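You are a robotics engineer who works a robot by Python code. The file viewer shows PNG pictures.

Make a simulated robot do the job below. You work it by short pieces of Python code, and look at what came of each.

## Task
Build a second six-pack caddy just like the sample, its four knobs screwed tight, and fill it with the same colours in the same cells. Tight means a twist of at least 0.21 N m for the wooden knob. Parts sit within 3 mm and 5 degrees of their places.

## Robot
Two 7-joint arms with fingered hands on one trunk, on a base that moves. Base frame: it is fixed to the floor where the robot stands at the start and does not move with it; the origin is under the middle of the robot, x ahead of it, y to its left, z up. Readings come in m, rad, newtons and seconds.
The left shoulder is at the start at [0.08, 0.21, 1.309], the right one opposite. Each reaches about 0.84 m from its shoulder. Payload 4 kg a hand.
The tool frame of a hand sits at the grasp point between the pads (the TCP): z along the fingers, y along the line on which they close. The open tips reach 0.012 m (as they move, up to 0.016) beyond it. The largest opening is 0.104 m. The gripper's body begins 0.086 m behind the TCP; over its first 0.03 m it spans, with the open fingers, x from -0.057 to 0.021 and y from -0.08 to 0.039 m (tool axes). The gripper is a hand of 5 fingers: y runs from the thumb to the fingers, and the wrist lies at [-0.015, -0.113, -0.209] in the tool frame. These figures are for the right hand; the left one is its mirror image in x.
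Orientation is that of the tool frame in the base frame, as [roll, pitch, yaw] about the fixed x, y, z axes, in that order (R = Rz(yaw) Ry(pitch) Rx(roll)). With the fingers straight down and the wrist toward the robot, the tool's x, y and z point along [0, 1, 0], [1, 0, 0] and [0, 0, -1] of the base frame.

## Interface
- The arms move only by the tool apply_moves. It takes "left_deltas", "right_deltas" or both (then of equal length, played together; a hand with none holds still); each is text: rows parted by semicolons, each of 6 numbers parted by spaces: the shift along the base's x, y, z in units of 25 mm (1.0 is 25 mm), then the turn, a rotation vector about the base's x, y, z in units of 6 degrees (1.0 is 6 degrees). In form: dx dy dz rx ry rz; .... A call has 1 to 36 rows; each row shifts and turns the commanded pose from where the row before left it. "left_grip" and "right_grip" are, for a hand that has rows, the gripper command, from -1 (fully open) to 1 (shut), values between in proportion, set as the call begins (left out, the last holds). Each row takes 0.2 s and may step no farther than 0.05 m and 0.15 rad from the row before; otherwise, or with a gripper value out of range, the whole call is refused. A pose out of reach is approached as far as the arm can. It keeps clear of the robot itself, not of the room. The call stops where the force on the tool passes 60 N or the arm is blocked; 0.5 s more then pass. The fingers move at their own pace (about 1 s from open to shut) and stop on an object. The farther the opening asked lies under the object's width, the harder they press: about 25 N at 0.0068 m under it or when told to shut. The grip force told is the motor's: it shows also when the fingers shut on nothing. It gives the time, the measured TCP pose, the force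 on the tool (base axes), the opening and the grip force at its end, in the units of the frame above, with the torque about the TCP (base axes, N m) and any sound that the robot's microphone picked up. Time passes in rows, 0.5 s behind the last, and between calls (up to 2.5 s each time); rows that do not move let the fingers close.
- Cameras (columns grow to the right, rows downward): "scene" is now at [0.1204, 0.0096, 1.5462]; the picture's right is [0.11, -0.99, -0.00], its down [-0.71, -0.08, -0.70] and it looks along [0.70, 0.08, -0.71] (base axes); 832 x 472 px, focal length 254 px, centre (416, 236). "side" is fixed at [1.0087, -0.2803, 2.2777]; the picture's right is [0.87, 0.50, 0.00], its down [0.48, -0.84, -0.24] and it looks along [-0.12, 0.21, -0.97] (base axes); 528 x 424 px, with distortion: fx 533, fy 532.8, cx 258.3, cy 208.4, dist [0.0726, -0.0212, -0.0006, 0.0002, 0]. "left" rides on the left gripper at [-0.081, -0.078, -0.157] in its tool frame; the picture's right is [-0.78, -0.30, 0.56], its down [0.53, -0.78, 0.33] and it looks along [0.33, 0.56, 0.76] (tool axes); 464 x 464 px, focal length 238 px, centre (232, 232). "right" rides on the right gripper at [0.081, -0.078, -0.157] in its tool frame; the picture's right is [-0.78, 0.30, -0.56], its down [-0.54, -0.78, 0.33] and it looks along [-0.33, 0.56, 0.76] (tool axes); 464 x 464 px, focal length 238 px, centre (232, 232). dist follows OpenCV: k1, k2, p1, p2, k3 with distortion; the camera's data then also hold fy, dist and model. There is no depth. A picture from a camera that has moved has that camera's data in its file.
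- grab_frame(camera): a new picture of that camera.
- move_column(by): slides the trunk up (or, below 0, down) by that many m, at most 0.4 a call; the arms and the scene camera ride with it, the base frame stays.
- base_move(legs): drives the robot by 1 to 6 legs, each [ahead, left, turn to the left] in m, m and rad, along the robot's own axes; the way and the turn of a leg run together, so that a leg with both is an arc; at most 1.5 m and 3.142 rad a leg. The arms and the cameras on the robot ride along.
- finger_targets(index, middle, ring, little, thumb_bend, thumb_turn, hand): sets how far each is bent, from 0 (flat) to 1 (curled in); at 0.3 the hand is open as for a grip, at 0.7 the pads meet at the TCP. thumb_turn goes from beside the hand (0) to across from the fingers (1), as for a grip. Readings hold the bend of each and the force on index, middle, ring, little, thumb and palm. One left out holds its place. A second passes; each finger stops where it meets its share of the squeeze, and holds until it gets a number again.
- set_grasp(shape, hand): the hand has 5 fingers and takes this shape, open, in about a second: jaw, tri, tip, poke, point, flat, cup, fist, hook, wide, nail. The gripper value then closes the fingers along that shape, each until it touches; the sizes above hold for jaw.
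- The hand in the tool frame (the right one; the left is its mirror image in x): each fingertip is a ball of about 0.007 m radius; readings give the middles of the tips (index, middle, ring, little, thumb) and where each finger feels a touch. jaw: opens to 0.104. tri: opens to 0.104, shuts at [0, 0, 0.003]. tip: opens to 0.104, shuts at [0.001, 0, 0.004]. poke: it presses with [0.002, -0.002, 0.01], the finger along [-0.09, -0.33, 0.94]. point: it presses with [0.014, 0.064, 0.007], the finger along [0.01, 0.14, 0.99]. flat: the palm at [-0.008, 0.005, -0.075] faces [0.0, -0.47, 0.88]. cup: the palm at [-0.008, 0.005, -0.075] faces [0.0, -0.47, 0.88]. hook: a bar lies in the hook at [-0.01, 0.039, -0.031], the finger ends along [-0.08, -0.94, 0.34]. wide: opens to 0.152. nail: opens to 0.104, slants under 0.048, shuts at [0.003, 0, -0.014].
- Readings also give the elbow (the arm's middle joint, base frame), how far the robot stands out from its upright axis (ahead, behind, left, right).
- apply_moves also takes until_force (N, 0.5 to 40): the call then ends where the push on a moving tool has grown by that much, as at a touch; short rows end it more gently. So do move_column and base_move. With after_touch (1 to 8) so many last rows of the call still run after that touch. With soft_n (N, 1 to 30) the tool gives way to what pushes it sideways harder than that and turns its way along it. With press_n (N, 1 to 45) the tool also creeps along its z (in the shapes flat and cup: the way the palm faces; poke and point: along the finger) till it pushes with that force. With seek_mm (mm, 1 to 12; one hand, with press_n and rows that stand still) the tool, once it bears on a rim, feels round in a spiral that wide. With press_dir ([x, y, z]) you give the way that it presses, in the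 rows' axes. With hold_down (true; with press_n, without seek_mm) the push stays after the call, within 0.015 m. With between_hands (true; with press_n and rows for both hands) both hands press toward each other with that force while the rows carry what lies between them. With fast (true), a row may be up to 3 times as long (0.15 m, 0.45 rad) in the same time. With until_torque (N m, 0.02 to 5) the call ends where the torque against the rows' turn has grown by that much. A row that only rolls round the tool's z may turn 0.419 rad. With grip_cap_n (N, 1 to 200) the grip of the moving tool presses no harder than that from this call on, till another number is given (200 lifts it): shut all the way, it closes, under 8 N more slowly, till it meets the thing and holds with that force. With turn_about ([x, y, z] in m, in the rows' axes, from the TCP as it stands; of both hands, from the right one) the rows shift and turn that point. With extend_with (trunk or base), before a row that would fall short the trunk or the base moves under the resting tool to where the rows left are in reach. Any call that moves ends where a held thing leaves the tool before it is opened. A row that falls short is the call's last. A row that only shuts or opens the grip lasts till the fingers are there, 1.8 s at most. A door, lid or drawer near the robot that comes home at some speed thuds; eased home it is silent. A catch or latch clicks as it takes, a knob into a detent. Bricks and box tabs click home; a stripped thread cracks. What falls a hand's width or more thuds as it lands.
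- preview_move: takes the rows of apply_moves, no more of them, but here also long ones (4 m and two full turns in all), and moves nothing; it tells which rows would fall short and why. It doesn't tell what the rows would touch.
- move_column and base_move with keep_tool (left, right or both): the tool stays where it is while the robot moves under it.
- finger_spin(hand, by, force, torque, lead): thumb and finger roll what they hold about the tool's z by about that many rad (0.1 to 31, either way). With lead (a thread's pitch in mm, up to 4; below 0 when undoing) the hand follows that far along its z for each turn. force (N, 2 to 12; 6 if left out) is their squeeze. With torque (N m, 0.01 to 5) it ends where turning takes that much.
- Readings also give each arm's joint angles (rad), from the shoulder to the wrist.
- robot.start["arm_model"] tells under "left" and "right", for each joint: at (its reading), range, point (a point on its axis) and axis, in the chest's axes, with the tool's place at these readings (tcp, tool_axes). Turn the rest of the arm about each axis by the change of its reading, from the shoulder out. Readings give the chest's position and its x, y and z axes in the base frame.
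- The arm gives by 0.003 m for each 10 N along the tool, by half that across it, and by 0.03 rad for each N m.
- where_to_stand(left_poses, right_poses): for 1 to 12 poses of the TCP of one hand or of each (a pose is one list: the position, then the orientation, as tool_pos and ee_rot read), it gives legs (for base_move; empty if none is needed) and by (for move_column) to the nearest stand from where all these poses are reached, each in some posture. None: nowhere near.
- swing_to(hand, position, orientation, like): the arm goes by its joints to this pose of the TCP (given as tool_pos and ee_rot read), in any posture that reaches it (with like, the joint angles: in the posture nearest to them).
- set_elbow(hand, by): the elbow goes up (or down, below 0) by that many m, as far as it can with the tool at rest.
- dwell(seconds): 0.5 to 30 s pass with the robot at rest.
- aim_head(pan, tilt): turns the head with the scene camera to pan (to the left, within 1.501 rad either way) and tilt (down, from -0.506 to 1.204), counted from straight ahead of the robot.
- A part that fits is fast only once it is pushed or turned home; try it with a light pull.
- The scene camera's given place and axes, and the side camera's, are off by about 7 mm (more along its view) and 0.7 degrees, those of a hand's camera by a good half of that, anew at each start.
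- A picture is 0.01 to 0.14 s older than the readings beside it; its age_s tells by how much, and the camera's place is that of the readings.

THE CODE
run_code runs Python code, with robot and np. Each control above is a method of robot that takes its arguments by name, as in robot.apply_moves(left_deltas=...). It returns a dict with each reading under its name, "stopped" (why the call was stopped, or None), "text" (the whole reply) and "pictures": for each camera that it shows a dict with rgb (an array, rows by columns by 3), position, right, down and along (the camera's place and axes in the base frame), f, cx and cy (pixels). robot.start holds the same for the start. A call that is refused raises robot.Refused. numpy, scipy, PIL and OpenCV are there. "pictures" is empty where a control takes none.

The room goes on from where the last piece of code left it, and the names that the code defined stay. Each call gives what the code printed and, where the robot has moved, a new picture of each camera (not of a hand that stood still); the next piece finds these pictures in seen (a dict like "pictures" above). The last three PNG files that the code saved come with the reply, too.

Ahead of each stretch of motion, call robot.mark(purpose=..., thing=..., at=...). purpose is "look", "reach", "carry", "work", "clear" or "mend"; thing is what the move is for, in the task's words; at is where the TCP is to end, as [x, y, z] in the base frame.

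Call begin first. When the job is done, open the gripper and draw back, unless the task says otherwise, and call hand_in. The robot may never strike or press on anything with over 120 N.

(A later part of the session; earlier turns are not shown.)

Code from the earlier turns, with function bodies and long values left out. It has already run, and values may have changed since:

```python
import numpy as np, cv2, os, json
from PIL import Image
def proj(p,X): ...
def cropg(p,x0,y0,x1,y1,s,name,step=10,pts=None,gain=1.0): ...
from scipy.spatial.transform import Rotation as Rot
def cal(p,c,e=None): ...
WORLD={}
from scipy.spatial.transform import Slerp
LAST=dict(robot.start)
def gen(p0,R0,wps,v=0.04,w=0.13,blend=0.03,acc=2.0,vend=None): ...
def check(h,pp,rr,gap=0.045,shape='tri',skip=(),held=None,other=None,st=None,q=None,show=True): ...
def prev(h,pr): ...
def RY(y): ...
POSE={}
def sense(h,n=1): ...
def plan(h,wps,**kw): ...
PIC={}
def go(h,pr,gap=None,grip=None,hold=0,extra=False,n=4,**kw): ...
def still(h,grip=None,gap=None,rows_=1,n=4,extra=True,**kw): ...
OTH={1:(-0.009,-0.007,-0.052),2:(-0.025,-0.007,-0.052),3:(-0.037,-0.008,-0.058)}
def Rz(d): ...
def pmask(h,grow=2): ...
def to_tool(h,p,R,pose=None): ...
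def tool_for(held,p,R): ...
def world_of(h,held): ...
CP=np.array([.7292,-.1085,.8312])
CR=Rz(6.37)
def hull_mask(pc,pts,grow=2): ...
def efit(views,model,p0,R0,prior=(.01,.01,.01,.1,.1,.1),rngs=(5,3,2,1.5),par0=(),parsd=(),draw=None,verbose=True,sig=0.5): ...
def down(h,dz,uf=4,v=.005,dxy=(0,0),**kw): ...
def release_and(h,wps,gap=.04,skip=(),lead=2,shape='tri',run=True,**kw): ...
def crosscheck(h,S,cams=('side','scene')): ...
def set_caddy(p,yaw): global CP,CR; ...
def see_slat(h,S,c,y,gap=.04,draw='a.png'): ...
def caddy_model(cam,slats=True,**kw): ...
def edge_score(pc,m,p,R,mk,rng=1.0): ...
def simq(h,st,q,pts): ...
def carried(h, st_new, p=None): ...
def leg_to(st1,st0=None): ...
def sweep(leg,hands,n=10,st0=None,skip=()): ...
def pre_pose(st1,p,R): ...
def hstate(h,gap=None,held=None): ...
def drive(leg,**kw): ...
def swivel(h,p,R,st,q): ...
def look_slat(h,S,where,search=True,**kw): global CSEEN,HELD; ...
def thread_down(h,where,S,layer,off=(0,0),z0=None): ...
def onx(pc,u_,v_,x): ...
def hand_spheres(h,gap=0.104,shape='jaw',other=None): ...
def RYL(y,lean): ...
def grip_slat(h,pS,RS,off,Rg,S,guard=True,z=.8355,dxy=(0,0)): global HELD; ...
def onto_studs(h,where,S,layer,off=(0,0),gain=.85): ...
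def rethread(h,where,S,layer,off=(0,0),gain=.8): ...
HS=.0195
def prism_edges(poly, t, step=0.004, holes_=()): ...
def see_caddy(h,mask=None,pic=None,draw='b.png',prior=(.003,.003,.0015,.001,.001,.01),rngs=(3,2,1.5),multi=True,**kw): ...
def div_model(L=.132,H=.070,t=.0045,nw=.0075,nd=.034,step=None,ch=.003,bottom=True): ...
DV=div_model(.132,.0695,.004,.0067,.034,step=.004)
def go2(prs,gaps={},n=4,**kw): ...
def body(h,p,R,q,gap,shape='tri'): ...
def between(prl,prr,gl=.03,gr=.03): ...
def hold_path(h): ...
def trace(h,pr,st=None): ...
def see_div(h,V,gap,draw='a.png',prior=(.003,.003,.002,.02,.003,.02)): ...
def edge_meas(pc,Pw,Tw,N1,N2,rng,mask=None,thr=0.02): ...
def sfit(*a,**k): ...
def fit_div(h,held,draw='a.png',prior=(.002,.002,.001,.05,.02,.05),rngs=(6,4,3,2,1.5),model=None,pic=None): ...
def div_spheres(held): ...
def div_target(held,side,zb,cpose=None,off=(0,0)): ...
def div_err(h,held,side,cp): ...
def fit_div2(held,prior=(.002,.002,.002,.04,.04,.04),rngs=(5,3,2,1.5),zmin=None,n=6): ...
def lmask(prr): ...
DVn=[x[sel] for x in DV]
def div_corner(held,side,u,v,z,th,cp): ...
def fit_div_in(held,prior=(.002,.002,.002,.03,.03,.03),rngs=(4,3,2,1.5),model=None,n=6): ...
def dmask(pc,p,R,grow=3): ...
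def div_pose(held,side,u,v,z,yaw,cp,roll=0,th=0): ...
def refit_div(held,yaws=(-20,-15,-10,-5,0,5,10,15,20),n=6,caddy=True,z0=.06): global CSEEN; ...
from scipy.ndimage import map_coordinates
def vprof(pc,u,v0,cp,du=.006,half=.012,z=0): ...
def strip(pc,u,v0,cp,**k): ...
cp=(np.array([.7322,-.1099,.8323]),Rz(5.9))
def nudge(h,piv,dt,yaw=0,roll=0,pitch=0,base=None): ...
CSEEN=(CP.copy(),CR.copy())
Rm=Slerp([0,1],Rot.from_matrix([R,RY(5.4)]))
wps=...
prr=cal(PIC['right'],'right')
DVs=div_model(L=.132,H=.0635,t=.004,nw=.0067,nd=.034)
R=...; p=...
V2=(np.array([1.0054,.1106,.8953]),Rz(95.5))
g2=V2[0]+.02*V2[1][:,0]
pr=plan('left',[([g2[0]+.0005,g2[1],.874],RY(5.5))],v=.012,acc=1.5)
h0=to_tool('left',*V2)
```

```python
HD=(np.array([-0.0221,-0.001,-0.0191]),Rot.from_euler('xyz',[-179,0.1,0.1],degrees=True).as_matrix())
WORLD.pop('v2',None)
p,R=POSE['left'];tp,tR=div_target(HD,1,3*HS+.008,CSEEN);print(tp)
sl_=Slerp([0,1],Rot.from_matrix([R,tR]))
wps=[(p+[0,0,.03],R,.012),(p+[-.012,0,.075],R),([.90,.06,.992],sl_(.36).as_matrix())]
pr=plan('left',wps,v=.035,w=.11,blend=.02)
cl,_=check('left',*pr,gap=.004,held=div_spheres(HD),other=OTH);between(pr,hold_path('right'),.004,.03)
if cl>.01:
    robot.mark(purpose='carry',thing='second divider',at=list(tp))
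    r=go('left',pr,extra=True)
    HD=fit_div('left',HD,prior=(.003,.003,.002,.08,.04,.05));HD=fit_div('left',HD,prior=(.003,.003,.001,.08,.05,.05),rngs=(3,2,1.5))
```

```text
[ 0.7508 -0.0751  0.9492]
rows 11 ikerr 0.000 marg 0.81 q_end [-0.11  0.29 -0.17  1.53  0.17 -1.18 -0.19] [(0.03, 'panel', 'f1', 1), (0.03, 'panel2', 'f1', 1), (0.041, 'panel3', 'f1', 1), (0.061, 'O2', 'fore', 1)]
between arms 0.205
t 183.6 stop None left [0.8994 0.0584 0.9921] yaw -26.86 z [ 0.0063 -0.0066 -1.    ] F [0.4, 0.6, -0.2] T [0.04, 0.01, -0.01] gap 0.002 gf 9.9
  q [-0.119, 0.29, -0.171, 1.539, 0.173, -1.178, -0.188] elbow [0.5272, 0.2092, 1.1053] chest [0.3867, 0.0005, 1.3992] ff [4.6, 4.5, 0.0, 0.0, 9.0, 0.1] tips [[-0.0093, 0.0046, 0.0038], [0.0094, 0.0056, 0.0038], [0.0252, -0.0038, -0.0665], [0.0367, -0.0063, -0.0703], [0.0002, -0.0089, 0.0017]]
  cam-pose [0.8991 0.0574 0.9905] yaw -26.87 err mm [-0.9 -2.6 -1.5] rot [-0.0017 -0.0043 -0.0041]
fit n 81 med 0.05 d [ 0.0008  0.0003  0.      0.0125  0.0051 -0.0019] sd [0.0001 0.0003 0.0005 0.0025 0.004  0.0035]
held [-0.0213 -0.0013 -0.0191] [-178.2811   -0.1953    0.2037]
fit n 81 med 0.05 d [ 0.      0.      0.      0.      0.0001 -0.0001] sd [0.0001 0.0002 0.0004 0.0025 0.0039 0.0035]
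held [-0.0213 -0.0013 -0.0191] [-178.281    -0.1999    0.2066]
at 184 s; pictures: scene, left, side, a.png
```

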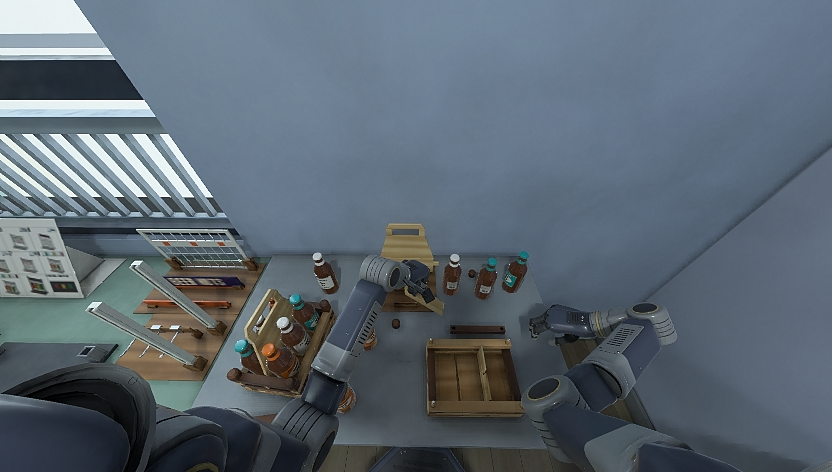

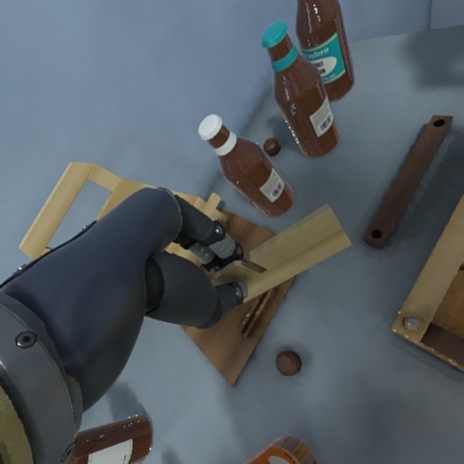

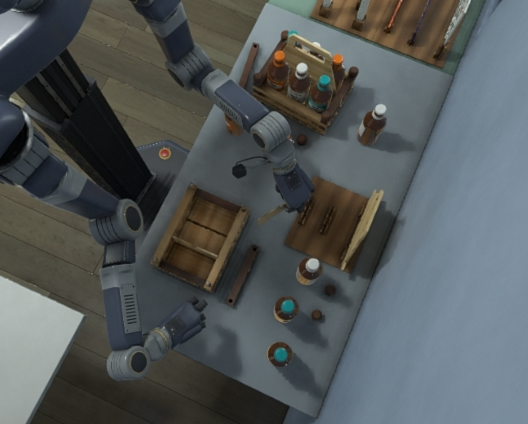

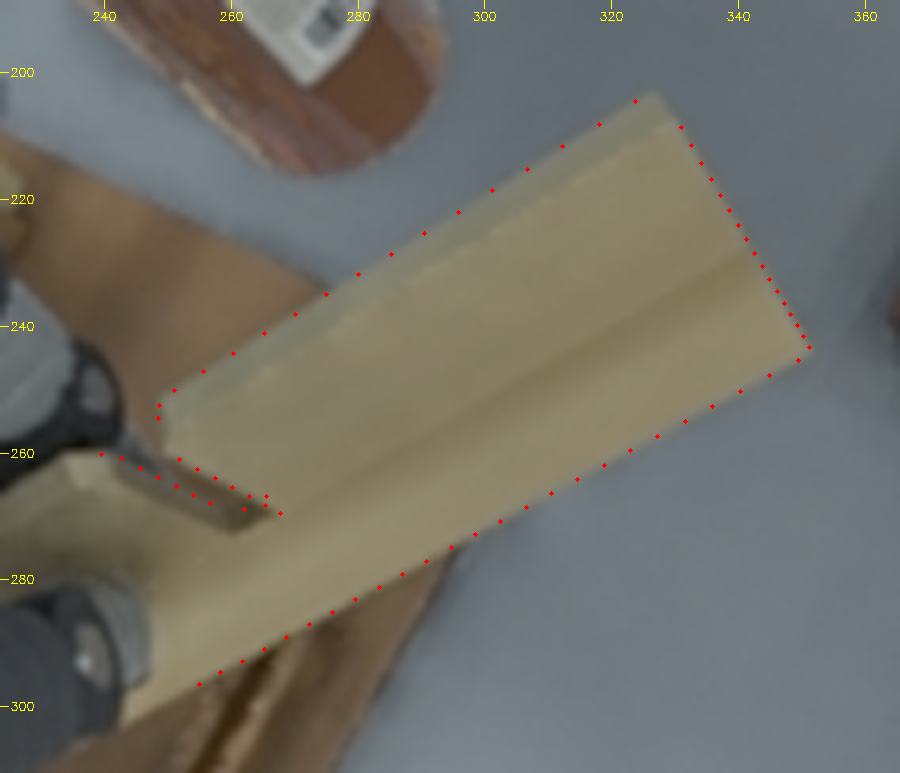

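```python
tp,tR=div_target(HD,1,3*HS+.008,CSEEN,off=(.0005,0))
p,R=POSE['left'];mid=p+(tp-p)*.5;mid[2]=.997
pr=plan('left',[(mid,Slerp([0,1],Rot.from_matrix([R,tR]))(.5).as_matrix()),(tp+[0,0,.04],tR),(tp,tR,.02)],v=.035,w=.11,blend=.02)
cl,_=check('left',*pr,gap=0.004,held=div_spheres(HD),other=OTH);between(pr,hold_path('right'),.004,.03)
if cl>.004:
    robot.mark(purpose='carry',thing='second divider',at=list(tp))
    r=go('left',pr,extra=True)
    HDl=fit_div('left',HD,prior=(.002,.002,.001,.05,.04,.04),rngs=(4,3,2,1.5),draw=None);e=div_err('left',HDl,1,CSEEN)
    DVn_=DVn;DVn=DV;HD=refit_div(HDl,yaws=(0,));DVn=DVn_;e=div_err('left',HD,1,CSEEN)
```

```text
rows 13 ikerr 0.000 marg 0.66 q_end [-0.23  0.2  -0.36  1.49  0.6  -1.26 -0.94] [(0.007, 'sl5', 'held', 13), (0.01, 'sl4', 'held', 13), (0.03, 'Pfl', 'held', 5), (0.046, 'sl0', 'held', 13)]
between arms 0.117
t 186.5 stop None left [ 0.7517 -0.0724  0.9511] yaw -83.69 z [-0.0026 -0.0311 -0.9995] F [0.6, 0.4, -0.5] T [-0.04, 0.02, -0.01] gap 0.0014 gf 9.6
  q [-0.223, 0.202, -0.353, 1.504, 0.606, -1.271, -0.937] elbow [0.5038, 0.2088, 1.1032] chest [0.3864, 0.0011, 1.3989] ff [5.0, 4.2, 0.0, 0.1, 9.2, 0.0] tips [[-0.0093, 0.0046, 0.0038], [0.0094, 0.0056, 0.0038], [0.0252, -0.0038, -0.0665], [0.0367, -0.0063, -0.0703], [0.0002, -0.0089, 0.0017]]
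  cam-pose [ 0.7514 -0.0748  0.9507] yaw -83.62 err mm [0.7 0.8 1.5] rot [-0.0034  0.0068  0.0045]
fit n 80 med 0.09 d [-0.0001  0.0006  0.0002  0.0074 -0.0022 -0.0206] sd [0.0001 0.0002 0.0005 0.0024 0.004  0.0033]
held [-0.0214 -0.0018 -0.0194] [-177.8617   -0.1136    1.3882]
div err (bottom a,b; top a,b) mm
 [[  1.    2.6  68.7]
 [  1.    0.5  68. ]
 [  1.3   2.3 138.2]
 [  1.3   0.2 137.5]]
[(144, 0, np.float64(-1.0))]
fit n 204 med 0.20 d [-0. -0.  0.  0. -0. -0.] sd [0.0001 0.0001 0.0001 0.0019 0.002  0.0021]
held [-0.0215 -0.0025 -0.0213] [-177.9492   -0.0099    1.4318]
[(181, [0.3, 0.0, 0.4]), (178, [0.3, 0.1, 0.5]), (177, [0.3, 0.1, 0.5]), (177, [0.3, 0.1, 0.6]), (177, [0.3, 0.1, 0.6])]
caddy [ 0.7325 -0.1099  0.8328] [-0.1153  0.0071  6.0971] score 181
div err (bottom a,b; top a,b) mm
 [[  0.8   3.4  70. ]
 [  0.8   0.7  69.6]
 [  1.    3.  139.5]
 [  1.    0.4 139.1]]
at 186 s; pictures: scene, left, side, a.png, b.png, c.png
```

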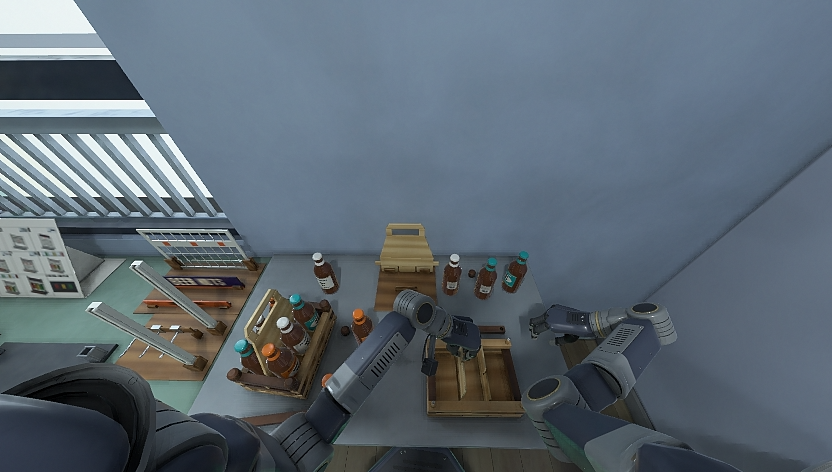

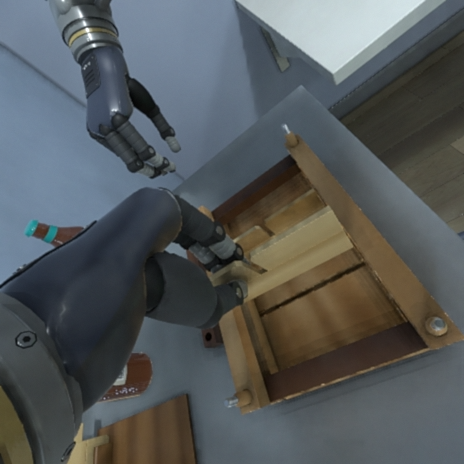

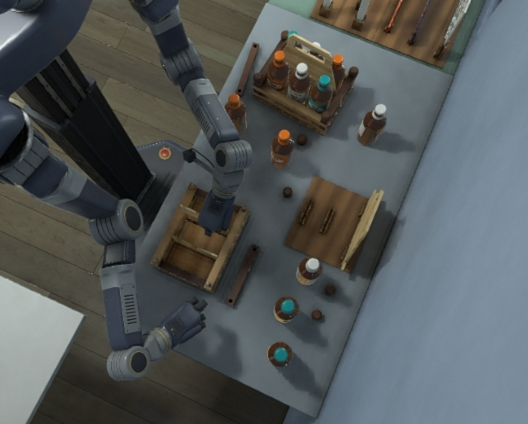

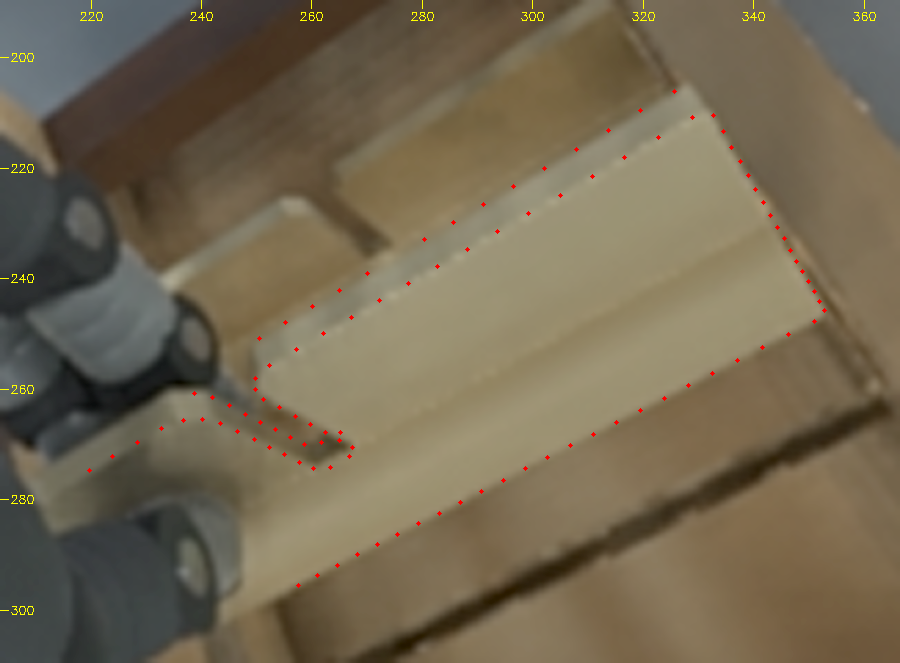

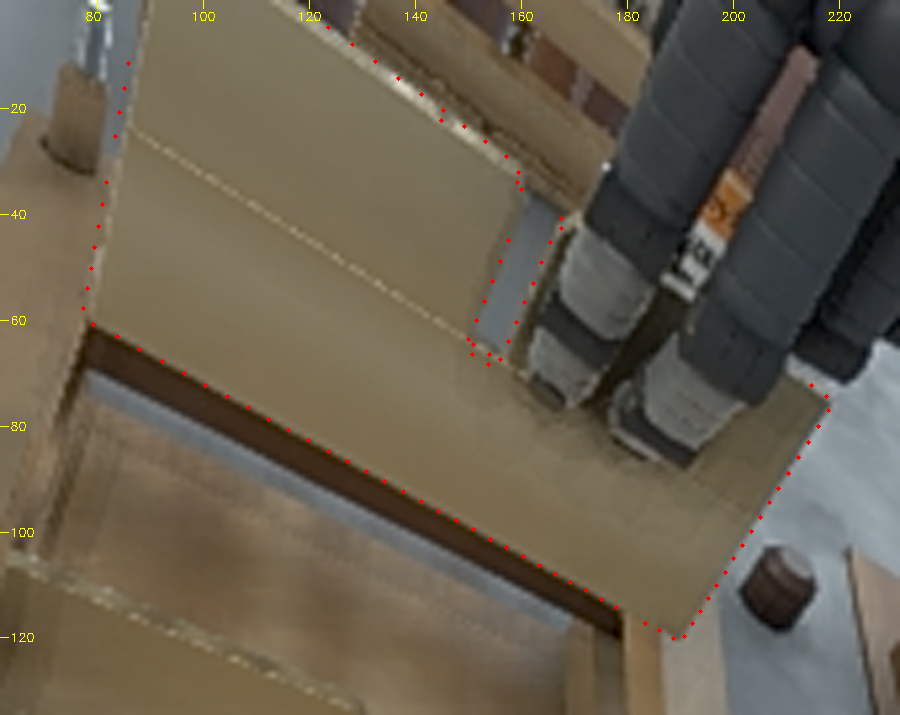

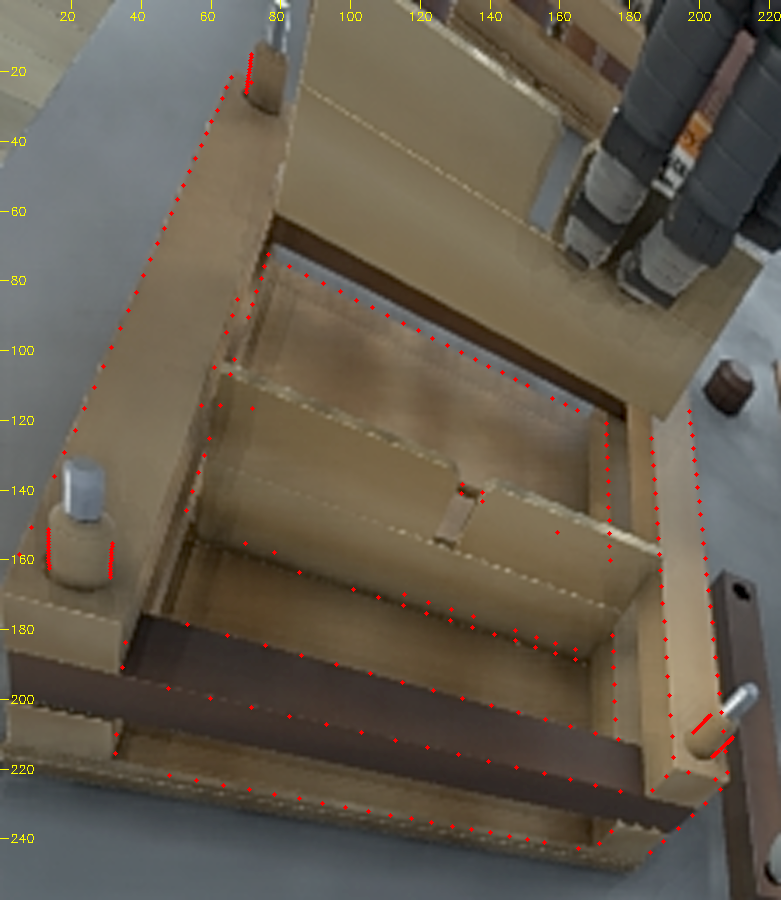

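```python
CSEEN=(np.array([.7324,-.1099,.8326]),Rz(6.0))
robot.mark(purpose='carry',thing='second divider',at=[0.7505,-0.0755,0.905])
a=div_pose(HD,1,.0005,0,.063,0,CSEEN);b=div_pose(HD,1,.0005,0,.025,0,CSEEN)
print(a[0]-POSE['left'][0])
pr=plan('left',[(*a,.003),(*b,.005)],w=.015,blend=.001,acc=1)
r=go('left',pr,until_force=2.5,extra=True)
HD=refit_div(HD,yaws=(0,),caddy=False);e=div_err('left',HD,1,CSEEN)
cropg(PIC['left'],280,170,400,290,7,'c.png',10,gain=1.5)
```

```text
[-0.0003 -0.0017 -0.0068]
t 188.7 stop stopped in row 9 (left hand): the force on the tool changed by as much as was asked; the commanded pose now lies on the row's line, as far along as the tool got left [ 0.7524 -0.0736  0.9247] yaw -82.72 z [ 0.0037 -0.0294 -0.9996] F [0.3, -0.1, 0.0] T [-0.02, 0.01, 0.0] gap 0.0014 gf 10.2
  q [-0.23, 0.185, -0.356, 1.433, 0.604, -1.183, -0.967] elbow [0.4976, 0.2116, 1.0994] chest [0.3868, 0.0004, 1.3997] ff [4.4, 4.1, 0.1, 0.0, 8.8, 0.0] tips [[-0.0089, 0.004, 0.0039], [0.0082, 0.0049, 0.0042], [0.0252, -0.0038, -0.0665], [0.0367, -0.0063, -0.0703], [0.0002, -0.0089, 0.0017]]
  cam-pose [ 0.7522 -0.0753  0.9242] yaw -82.60 err mm [ 1.1  1.2 18.3] rot [ 0.006   0.0006 -0.0006]
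[(56, 0, np.float64(-7.2))]
fit n 137 med 0.23 d [-0.     -0.0004  0.0006  0.0095 -0.0081 -0.0039] sd [0.0002 0.0002 0.0002 0.003  0.0037 0.0035]
held [-0.0214  0.0013 -0.0263] [-170.3493    0.9951    9.0312]
div err (bottom a,b; top a,b) mm
 [[  5.3  15.3  47.7]
 [  4.1  -2.1  50.5]
 [  2.6   6.  116.5]
 [  1.4 -11.5 119.3]]
at 189 s; pictures: scene, left, side, a.png, b.png, c.png
```

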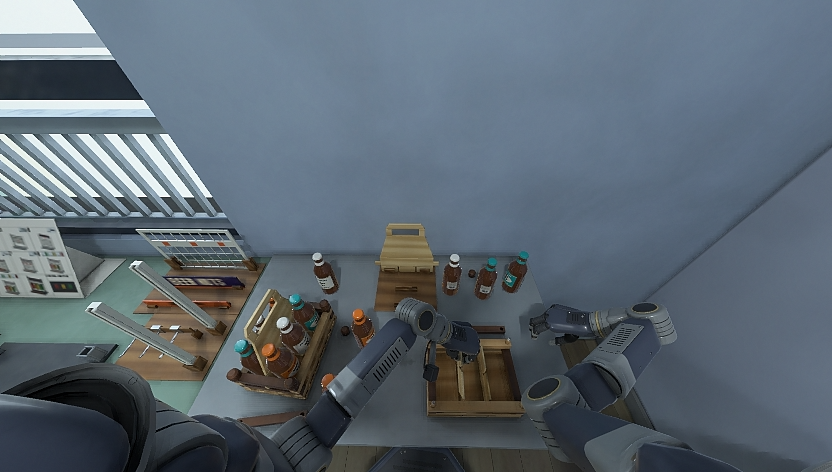

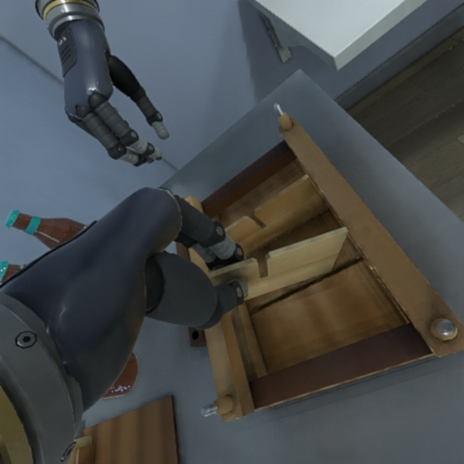

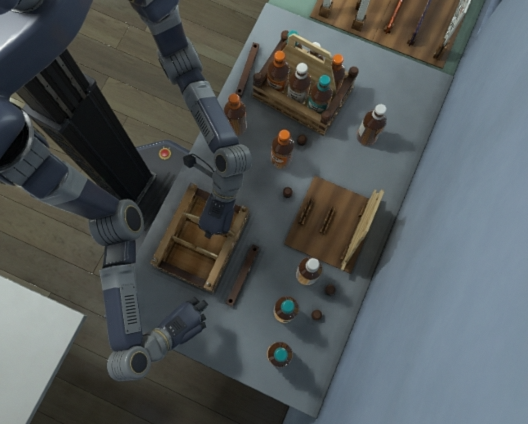

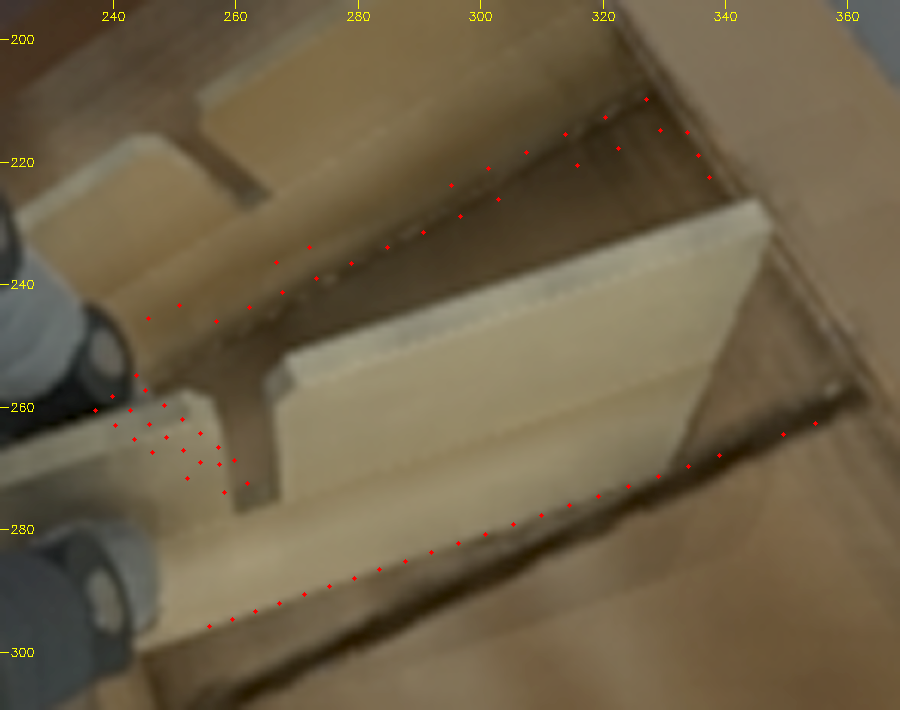

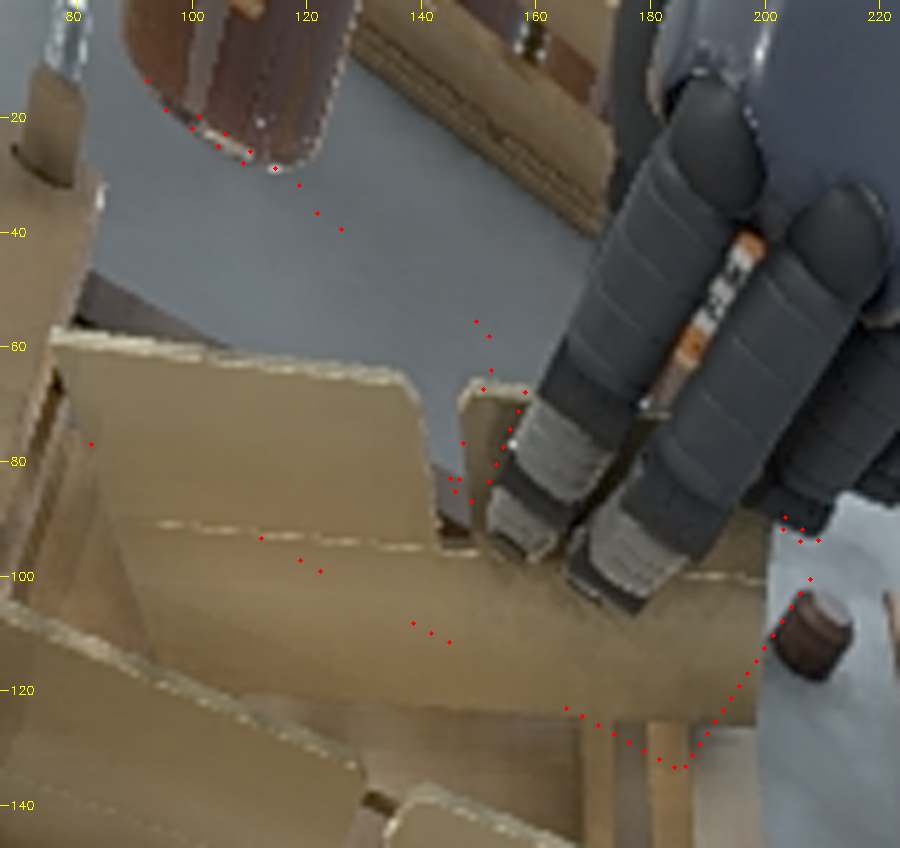

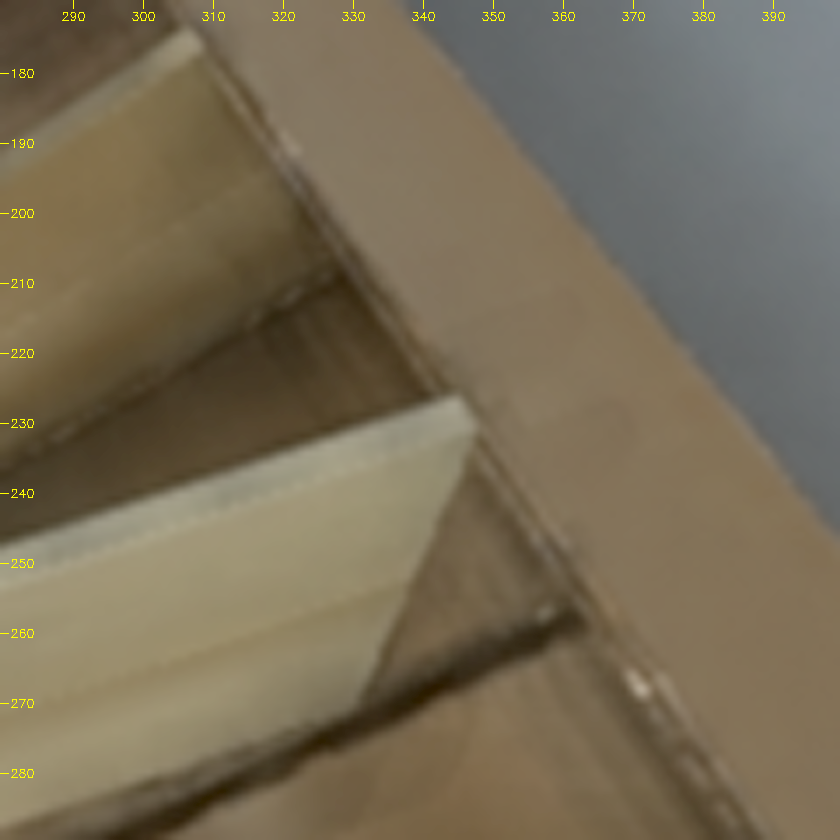

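```python
HDp=(np.array([-0.0215,-0.0022,-0.0205]),Rot.from_euler('xyz',[-177.95,0,1.4],degrees=True).as_matrix())
pl=cal(PIC['left'],'left');prr=cal(PIC['right'],'right');mk=lmask(prr);ml=pmask('left',3)
p0,R0=world_of('left',HDp);res=[]
for a_ in (-16,-19,-22,-25,-28):
  for dz in (0,.003):
    Q=Rot.from_rotvec(CR[:,1]*np.radians(a_)).as_matrix();piv=POSE['left'][0]-[0,0,.003];p1=piv+Q@(p0-piv)+[0,0,dz];R1=Q@R0
    p,R,_=efit([(pl,ml),(prr,mk)],DV,p1,R1,prior=(.003,.003,.003,.05,.05,.05),rngs=(7,5,3,2,1.5),verbose=False)
    res.append((edge_score(pl,DV,p,R,ml)+edge_score(prr,DV,p,R,mk),p,R,a_))
res.sort(key=lambda x:-x[0]);print([(round(s),a_,np.round(Rot.from_matrix(CR.T@R).as_euler('xyz',True),1)) for s,p,R,a_ in res[:5]])
p,R,_=efit([(pl,ml),(prr,mk)],DV,res[0][1],res[0][2],prior=(.003,.003,.002,.05,.03,.04),rngs=(2,1.5),draw=['a.png','b.png'])
HD=to_tool('left',p,R);print('held',HD[0],Rot.from_matrix(HD[1]).as_euler('xyz',True));e=div_err('left',HD,1,CSEEN)
CS2=see_caddy('right',z0=.06,mask=mk|dmask(prr,p,R),draw='c.png')
```

```text
[(165, -28, array([ -0.5, -26.2,   1.3])), (165, -25, array([ -0.5, -26.2,   1.3])), (165, -28, array([ -0.5, -26.2,   1.3])), (165, -25, array([ -0.5, -26.2,   1.3])), (165, -19, array([ -0.5, -26.2,   1.3]))]
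fit n 241 med 0.18 d [-0.  0. -0. -0.  0.  0.] sd [0.0001 0.0001 0.0001 0.0019 0.0022 0.0019]
held [-0.0312 -0.0031 -0.01  ] [-178.5792   26.2159    1.048 ]
div err (bottom a,b; top a,b) mm
 [[ 29.5  -0.2  10. ]
 [ 15.9   2.2  68.3]
 [ -1.2  -0.3  72.4]
 [-14.8   2.2 130.7]]
[(174, [-0.9, -0.6, 2.1]), (174, [-0.9, -0.6, 2.1]), (174, [-0.9, -0.6, 2.1]), (174, [-0.9, -0.6, 2.1]), (173, [-0.9, -0.6, 2.0])]
caddy [ 0.7313 -0.1105  0.8345] [-0.0191  0.0296  6.1421] score 174
at 189 s; pictures: a.png, b.png, c.png
```

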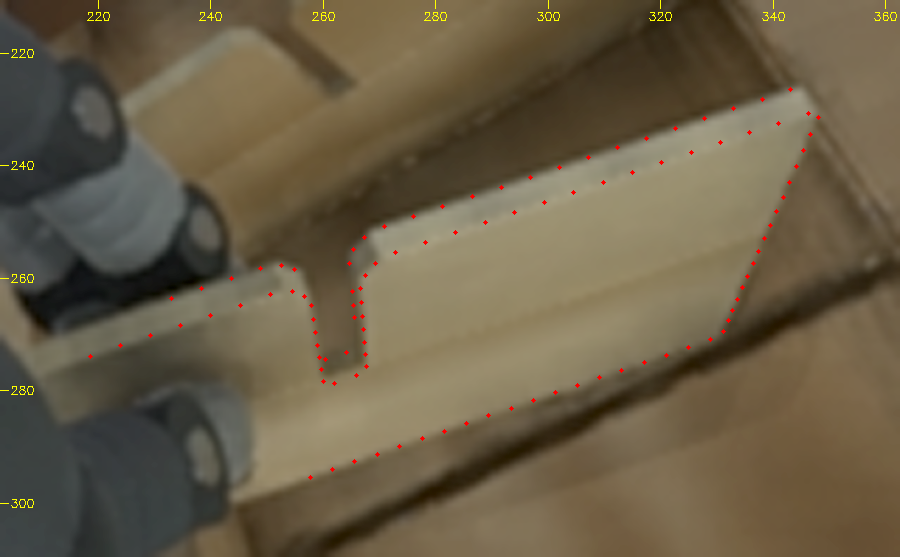

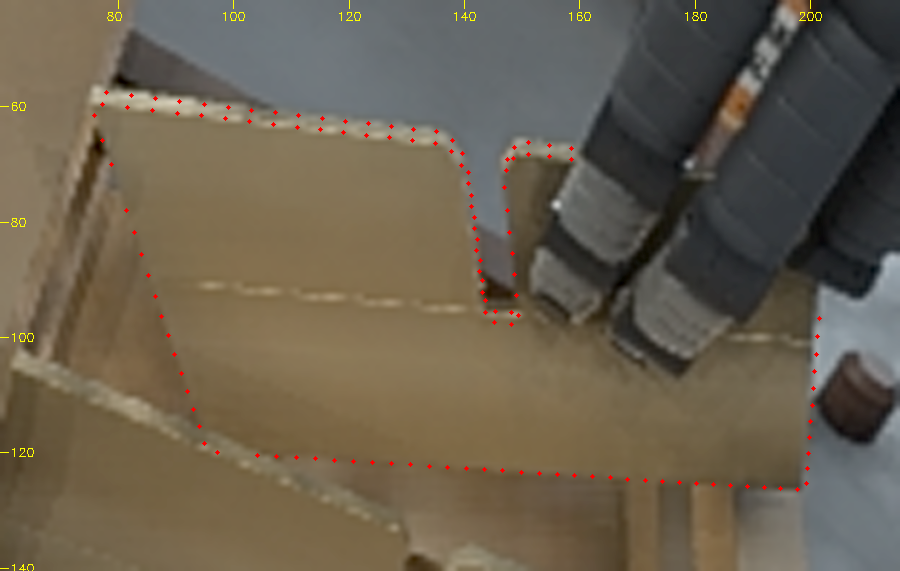

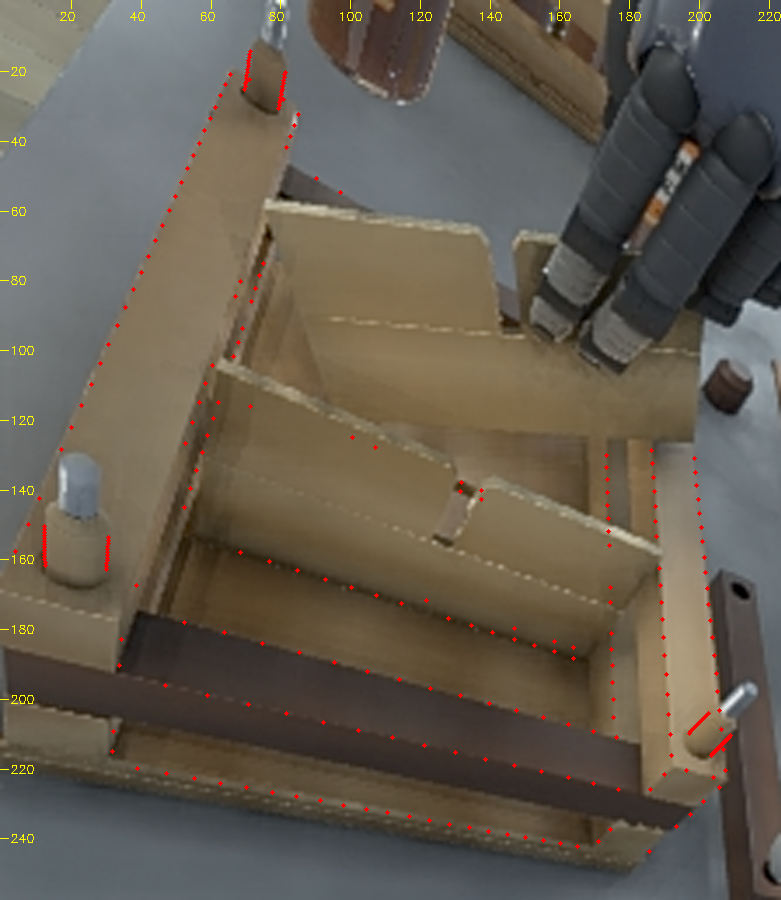

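```python
import matplotlib
matplotlib.use('Agg')
import matplotlib.pyplot as plt
def uprof(pc,u0,v,z,cp,dv=.008,half=.03):
    us=np.arange(-half,half,.0002);g=pc['rgb'].astype(float).mean(2);acc=0
    for vv in np.linspace(v-dv,v+dv,13):
        P_=np.stack([u0+us,np.full_like(us,vv),np.full_like(us,z)],1)@cp[1].T+cp[0];uv=proj(pc,P_);acc=acc+map_coordinates(g,[uv[:,1],uv[:,0]],order=3)
    return (u0+us)*1e3,acc/13
cp=(np.array([.7324,-.1099,.8323]),Rz(6.0))
fig,ax=plt.subplots(4,1,figsize=(11,10))
for a_,(u0,z) in zip(ax,((-.075,.0585),(.075,.0585),(-.075,.0195),(.075,.0195))):
    for pc,nm,v in((pl,'L',.065),(pl,'L',.0),(prr,'R',.0),(prr,'R',-.06)):
        if nm=='L' and v==0 and u0>0: continue
        us,I=uprof(pc,u0,v,z,cp,half=.02);a_.plot(us,I,label=f'{nm} v={v}')
    a_.set_title(f'u0={u0} z={z}');a_.grid();a_.legend(fontsize=7);a_.set_xticks(np.arange(u0*1e3-20,u0*1e3+20,2))
plt.tight_layout();plt.savefig('a.png',dpi=85)
print(CR.T@(pl['position']-CP),CR.T@(prr['position']-CP))
cropg(PIC['left'],180,260,464,440,3.3,'b.png',20,gain=1.5)
```

```text
Traceback (most recent call last):
  File "code106", line 1, in <module>
    import matplotlib
ModuleNotFoundError: No module named 'matplotlib'
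at 189 s; pictures: none, as the robot has not moved
```

```python
def ortho(pc,cp,z,ur,vr,res=.0002,gain=1.5):
    U,V=np.meshgrid(np.arange(ur[0],ur[1],res),np.arange(vr[1],vr[0],-res));P_=np.stack([U.ravel(),V.ravel(),np.full(U.size,z)],1)@cp[1].T+cp[0];uv=proj(pc,P_).astype(np.float32)
    im=cv2.remap(pc['rgb'],uv[:,0].reshape(U.shape),uv[:,1].reshape(U.shape),cv2.INTER_CUBIC);im=np.ascontiguousarray((255*(im/255.)**(1/gain)).astype(np.uint8))
    for u in np.arange(np.ceil(ur[0]*500)*2,ur[1]*1e3,2):
        X=int((u/1e3-ur[0])/res);cv2.line(im,(X,0),(X,10 if u%10==0 else 5),(255,255,0),1)
        if u%10==0: cv2.putText(im,'%d'%u,(X-12,22),0,.4,(255,255,0),1)
    for v in np.arange(np.ceil(vr[0]*100)*10,vr[1]*1e3,10):
        Y=int((vr[1]-v/1e3)/res);cv2.line(im,(0,Y),(6,Y),(255,255,0),1);cv2.putText(im,'%d'%v,(8,Y+4),0,.35,(255,255,0),1)
    for u in(-.0669,.0669):
        X=int((u-ur[0])/res)
        if 0<=X<im.shape[1]: im[::8,X]=(255,0,0)
    return im
cp=(np.array([.7324,-.1099,.8323]),Rz(6.0))
for z,nm in((.0585,'a.png'),(.0195,'b.png')):
    Image.fromarray(np.hstack([ortho(pc,cp,z,ur,(-.07,.11)) for pc in(pl,prr) for ur in((-.095,-.05),(.05,.095))])).save(nm)
print(CR.T@(pl['position']-CP),CR.T@(prr['position']-CP))
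```

```text
[-0.059   0.1123  0.2462] [-0.0452 -0.2616  0.2496]
at 189 s; pictures: a.png, b.png
```

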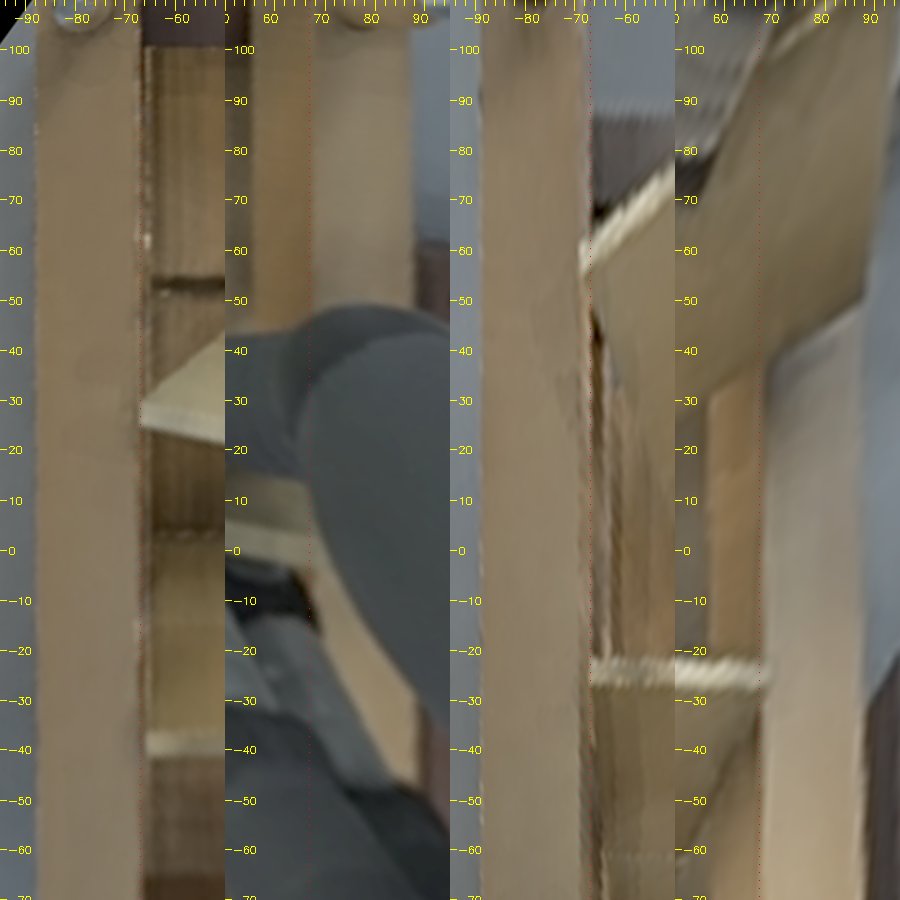

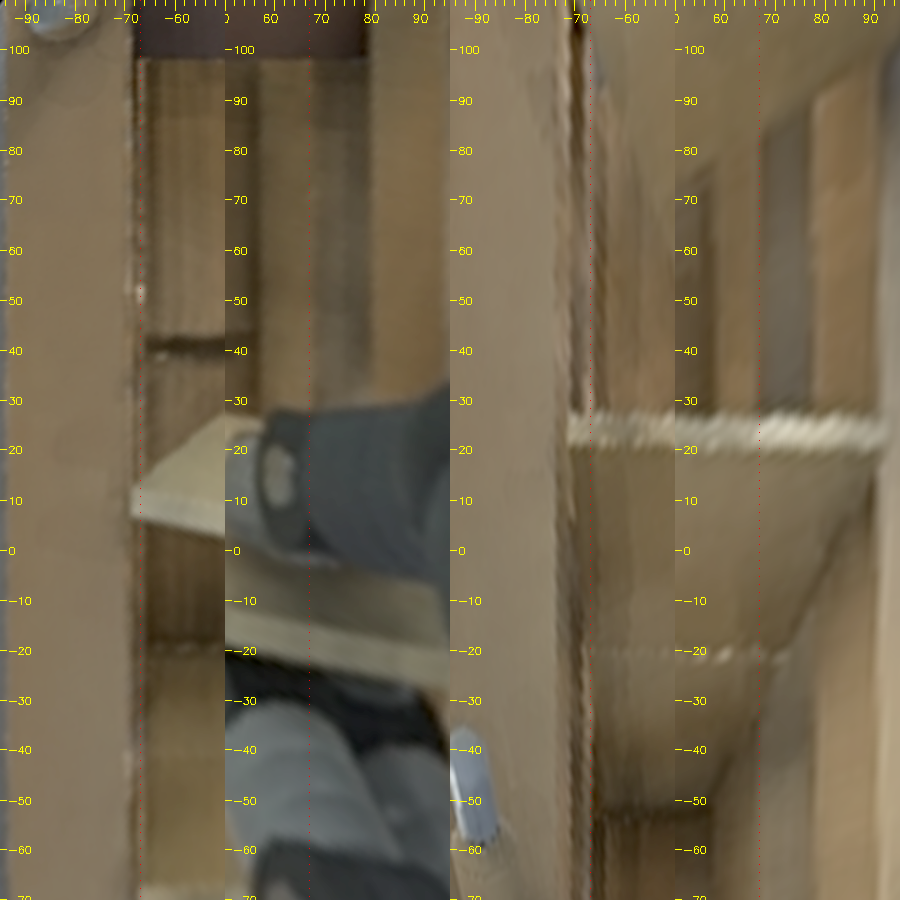

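```python
def div_far(held,side,u,v,z,th,cp,yaw=0):
    Rc=Rz(np.degrees(np.arctan2(cp[1][1,0],cp[1][0,0])));R=Rc@Rz(yaw)@Rot.from_euler('y',th,degrees=True).as_matrix()
    c=cp[0]+Rc@[.066+u,side*.034+v,z];return tool_for(held,c-R@[.066,0,-.0695],R)
CSEEN=(np.array([.7322,-.1100,.8330]),Rz(6.0))
wps=[(*div_far(HD,1,.011,.0015,.068,-19,CSEEN,1),.004),(*div_far(HD,1,.005,.0007,.066,-11,CSEEN,.5),.004),(*div_far(HD,1,-.0003,0,.0635,-4.5,CSEEN),.004)]
pr=plan('left',wps,w=.05,blend=.002,acc=1.5)
check('left',*pr,gap=.004,other=OTH);between(pr,hold_path('right'),.004,.03);prev('left',pr)
print(pr[0][-1],pr[1][-1].as_euler('xyz',True))
fin=div_pose(HD,1,0,0,-.006,0,CSEEN);pr2=gen(*wps[-1][:2],[fin]);check('left',*pr2,gap=.03,other=OTH);print(fin[0])
```

```text
rows 10 ikerr 0.000 marg 0.57 q_end [-0.23  0.4  -0.3   1.15  0.86 -1.43 -0.9 ] [(0.035, 'sl5', 'f1', 1), (0.052, 'd1', 'f0', 1), (0.068, 'sl1', 'f1', 1), (0.069, 'Pfl', 'th', 1)]
between arms 0.136
every row is in reach
[ 0.7486 -0.0772  0.9398] [178.8928  21.7316   6.4523]
rows 4 ikerr 0.000 marg 0.60 q_end [-0.26  0.49 -0.29  0.78  0.96 -1.31 -1.08] [(0.008, 'sl5', 'f1', 4), (0.009, 'd1', 'f1', 4), (0.023, 'Pfl', 'palm', 4), (0.027, 'sl1', 'f1', 4)]
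[ 0.7525 -0.0768  0.8737]
at 189 s; pictures: scene, side
```

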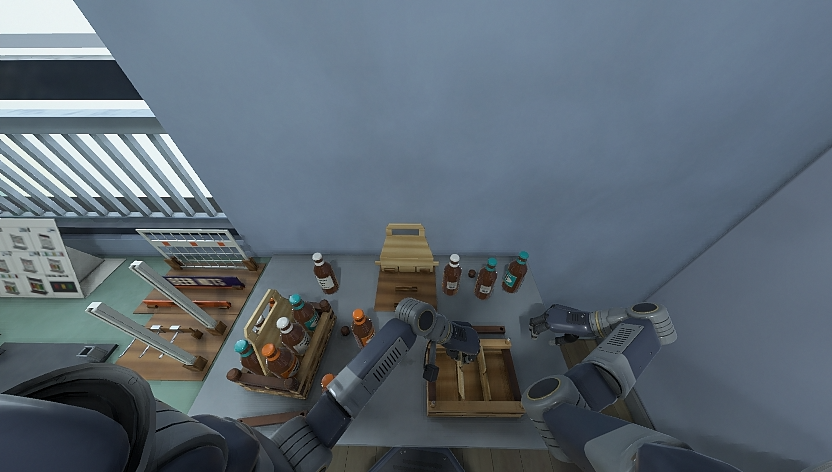

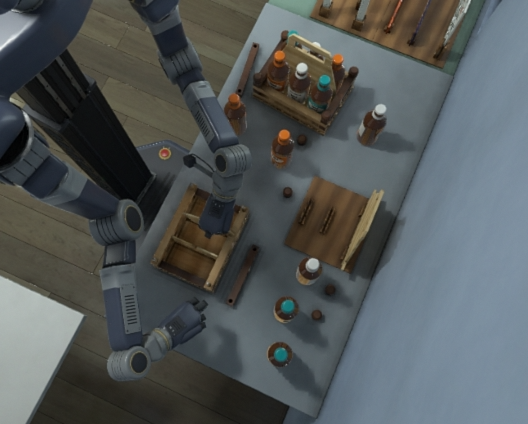

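```python
robot.mark(purpose='mend',thing='second divider',at=list(pr[0][-1]))
r=go('left',pr,until_force=4,extra=True)
DVn_=DVn;DVn=DV;HD=refit_div(HD,yaws=(0,),caddy=False);DVn=DVn_;e=div_err('left',HD,1,CSEEN)
pl=cal(PIC['left'],'left');prr=cal(PIC['right'],'right')
Image.fromarray(np.hstack([ortho(pc,cp,.0585,ur,(-.02,.11)) for pc in(pl,prr) for ur in((-.095,-.05),(.05,.095))])).save('c.png')
```

```text
Traceback (most recent call last):
  File "code109", line 2, in <module>
    r=go('left',pr,until_force=4,extra=True)
  File "code21", line 18, in go
    POSE.clear();PIC[h]=sense(h,n);rep(r,h,extra);p,R=POSE[h]
                        ~~~~~^^^^^
  File "code21", line 4, in sense
    p=grab(h,n);POSE[h]=camtool(p,h);return p
                        ~~~~~~~^^^^^
  File "code20", line 7, in camtool
    Rc=ortho(np.stack([p['right'],p['down'],p['along']],1));R=Rc@MR[h].T;return np.array(p['position'])-R@MT[h],R
TypeError: ortho() missing 4 required positional arguments: 'cp', 'z', 'ur', and 'vr'
at 191 s; pictures: scene, left, side
```

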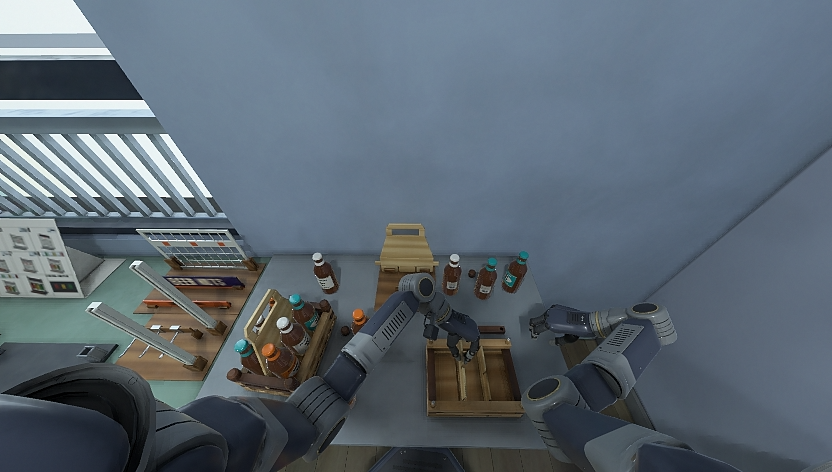

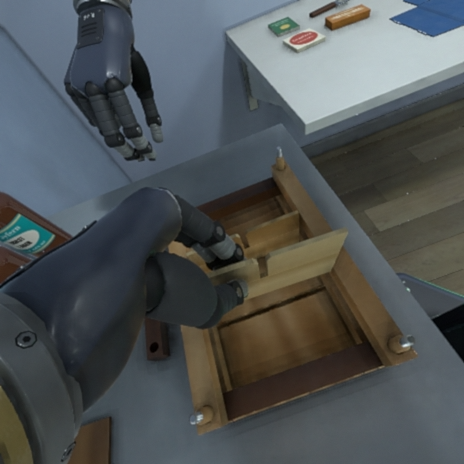

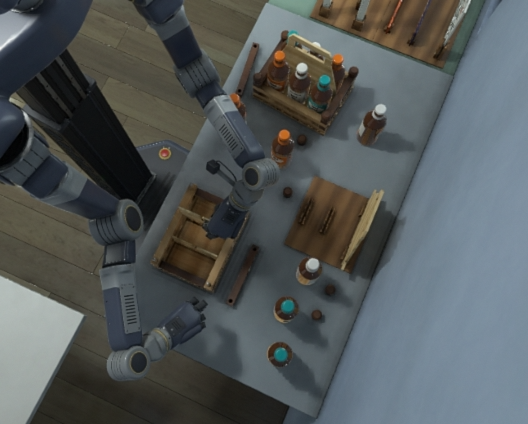

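```python
topview=ortho
def ortho(R):
    u,_,vt=np.linalg.svd(R);return u@vt
print(LAST['stopped'],LAST['left_ft_force'],LAST['left_finger forces'],LAST['left_fingertips'])
DVn_=DVn;DVn=DV;HD=refit_div(HD,yaws=(0,),caddy=False);DVn=DVn_;e=div_err('left',HD,1,CSEEN)
pl=cal(PIC['left'],'left');prr=cal(PIC['right'],'right')
Image.fromarray(np.hstack([topview(pc,cp,.0585,ur,(-.02,.11)) for pc in(pl,prr) for ur in((-.095,-.05),(.05,.095))])).save('c.png')
```

```text
None [-0.8, 0.0, 0.3] [4.4, 4.2, 0.1, 0.0, 8.8, 0.0] [[-0.0089, 0.004, 0.0039], [0.0082, 0.0049, 0.0042], [0.0252, -0.0038, -0.0665], [0.0367, -0.0063, -0.0703], [0.0002, -0.0089, 0.0017]]
[(147, 0, np.float64(-0.1))]
fit n 237 med 0.23 d [ 0.     -0.     -0.      0.0001  0.0002 -0.0002] sd [0.0001 0.0001 0.0001 0.0019 0.0022 0.002 ]
held [-0.0311 -0.0028 -0.009 ] [-178.6176   26.0475    1.1784]
div err (bottom a,b; top a,b) mm
 [[ -0.1   1.7  51.7]
 [ -0.6   1.2  62.6]
 [ -5.8   1.9 121. ]
 [ -6.3   1.3 131.8]]
at 191 s; pictures: a.png, b.png, c.png
```

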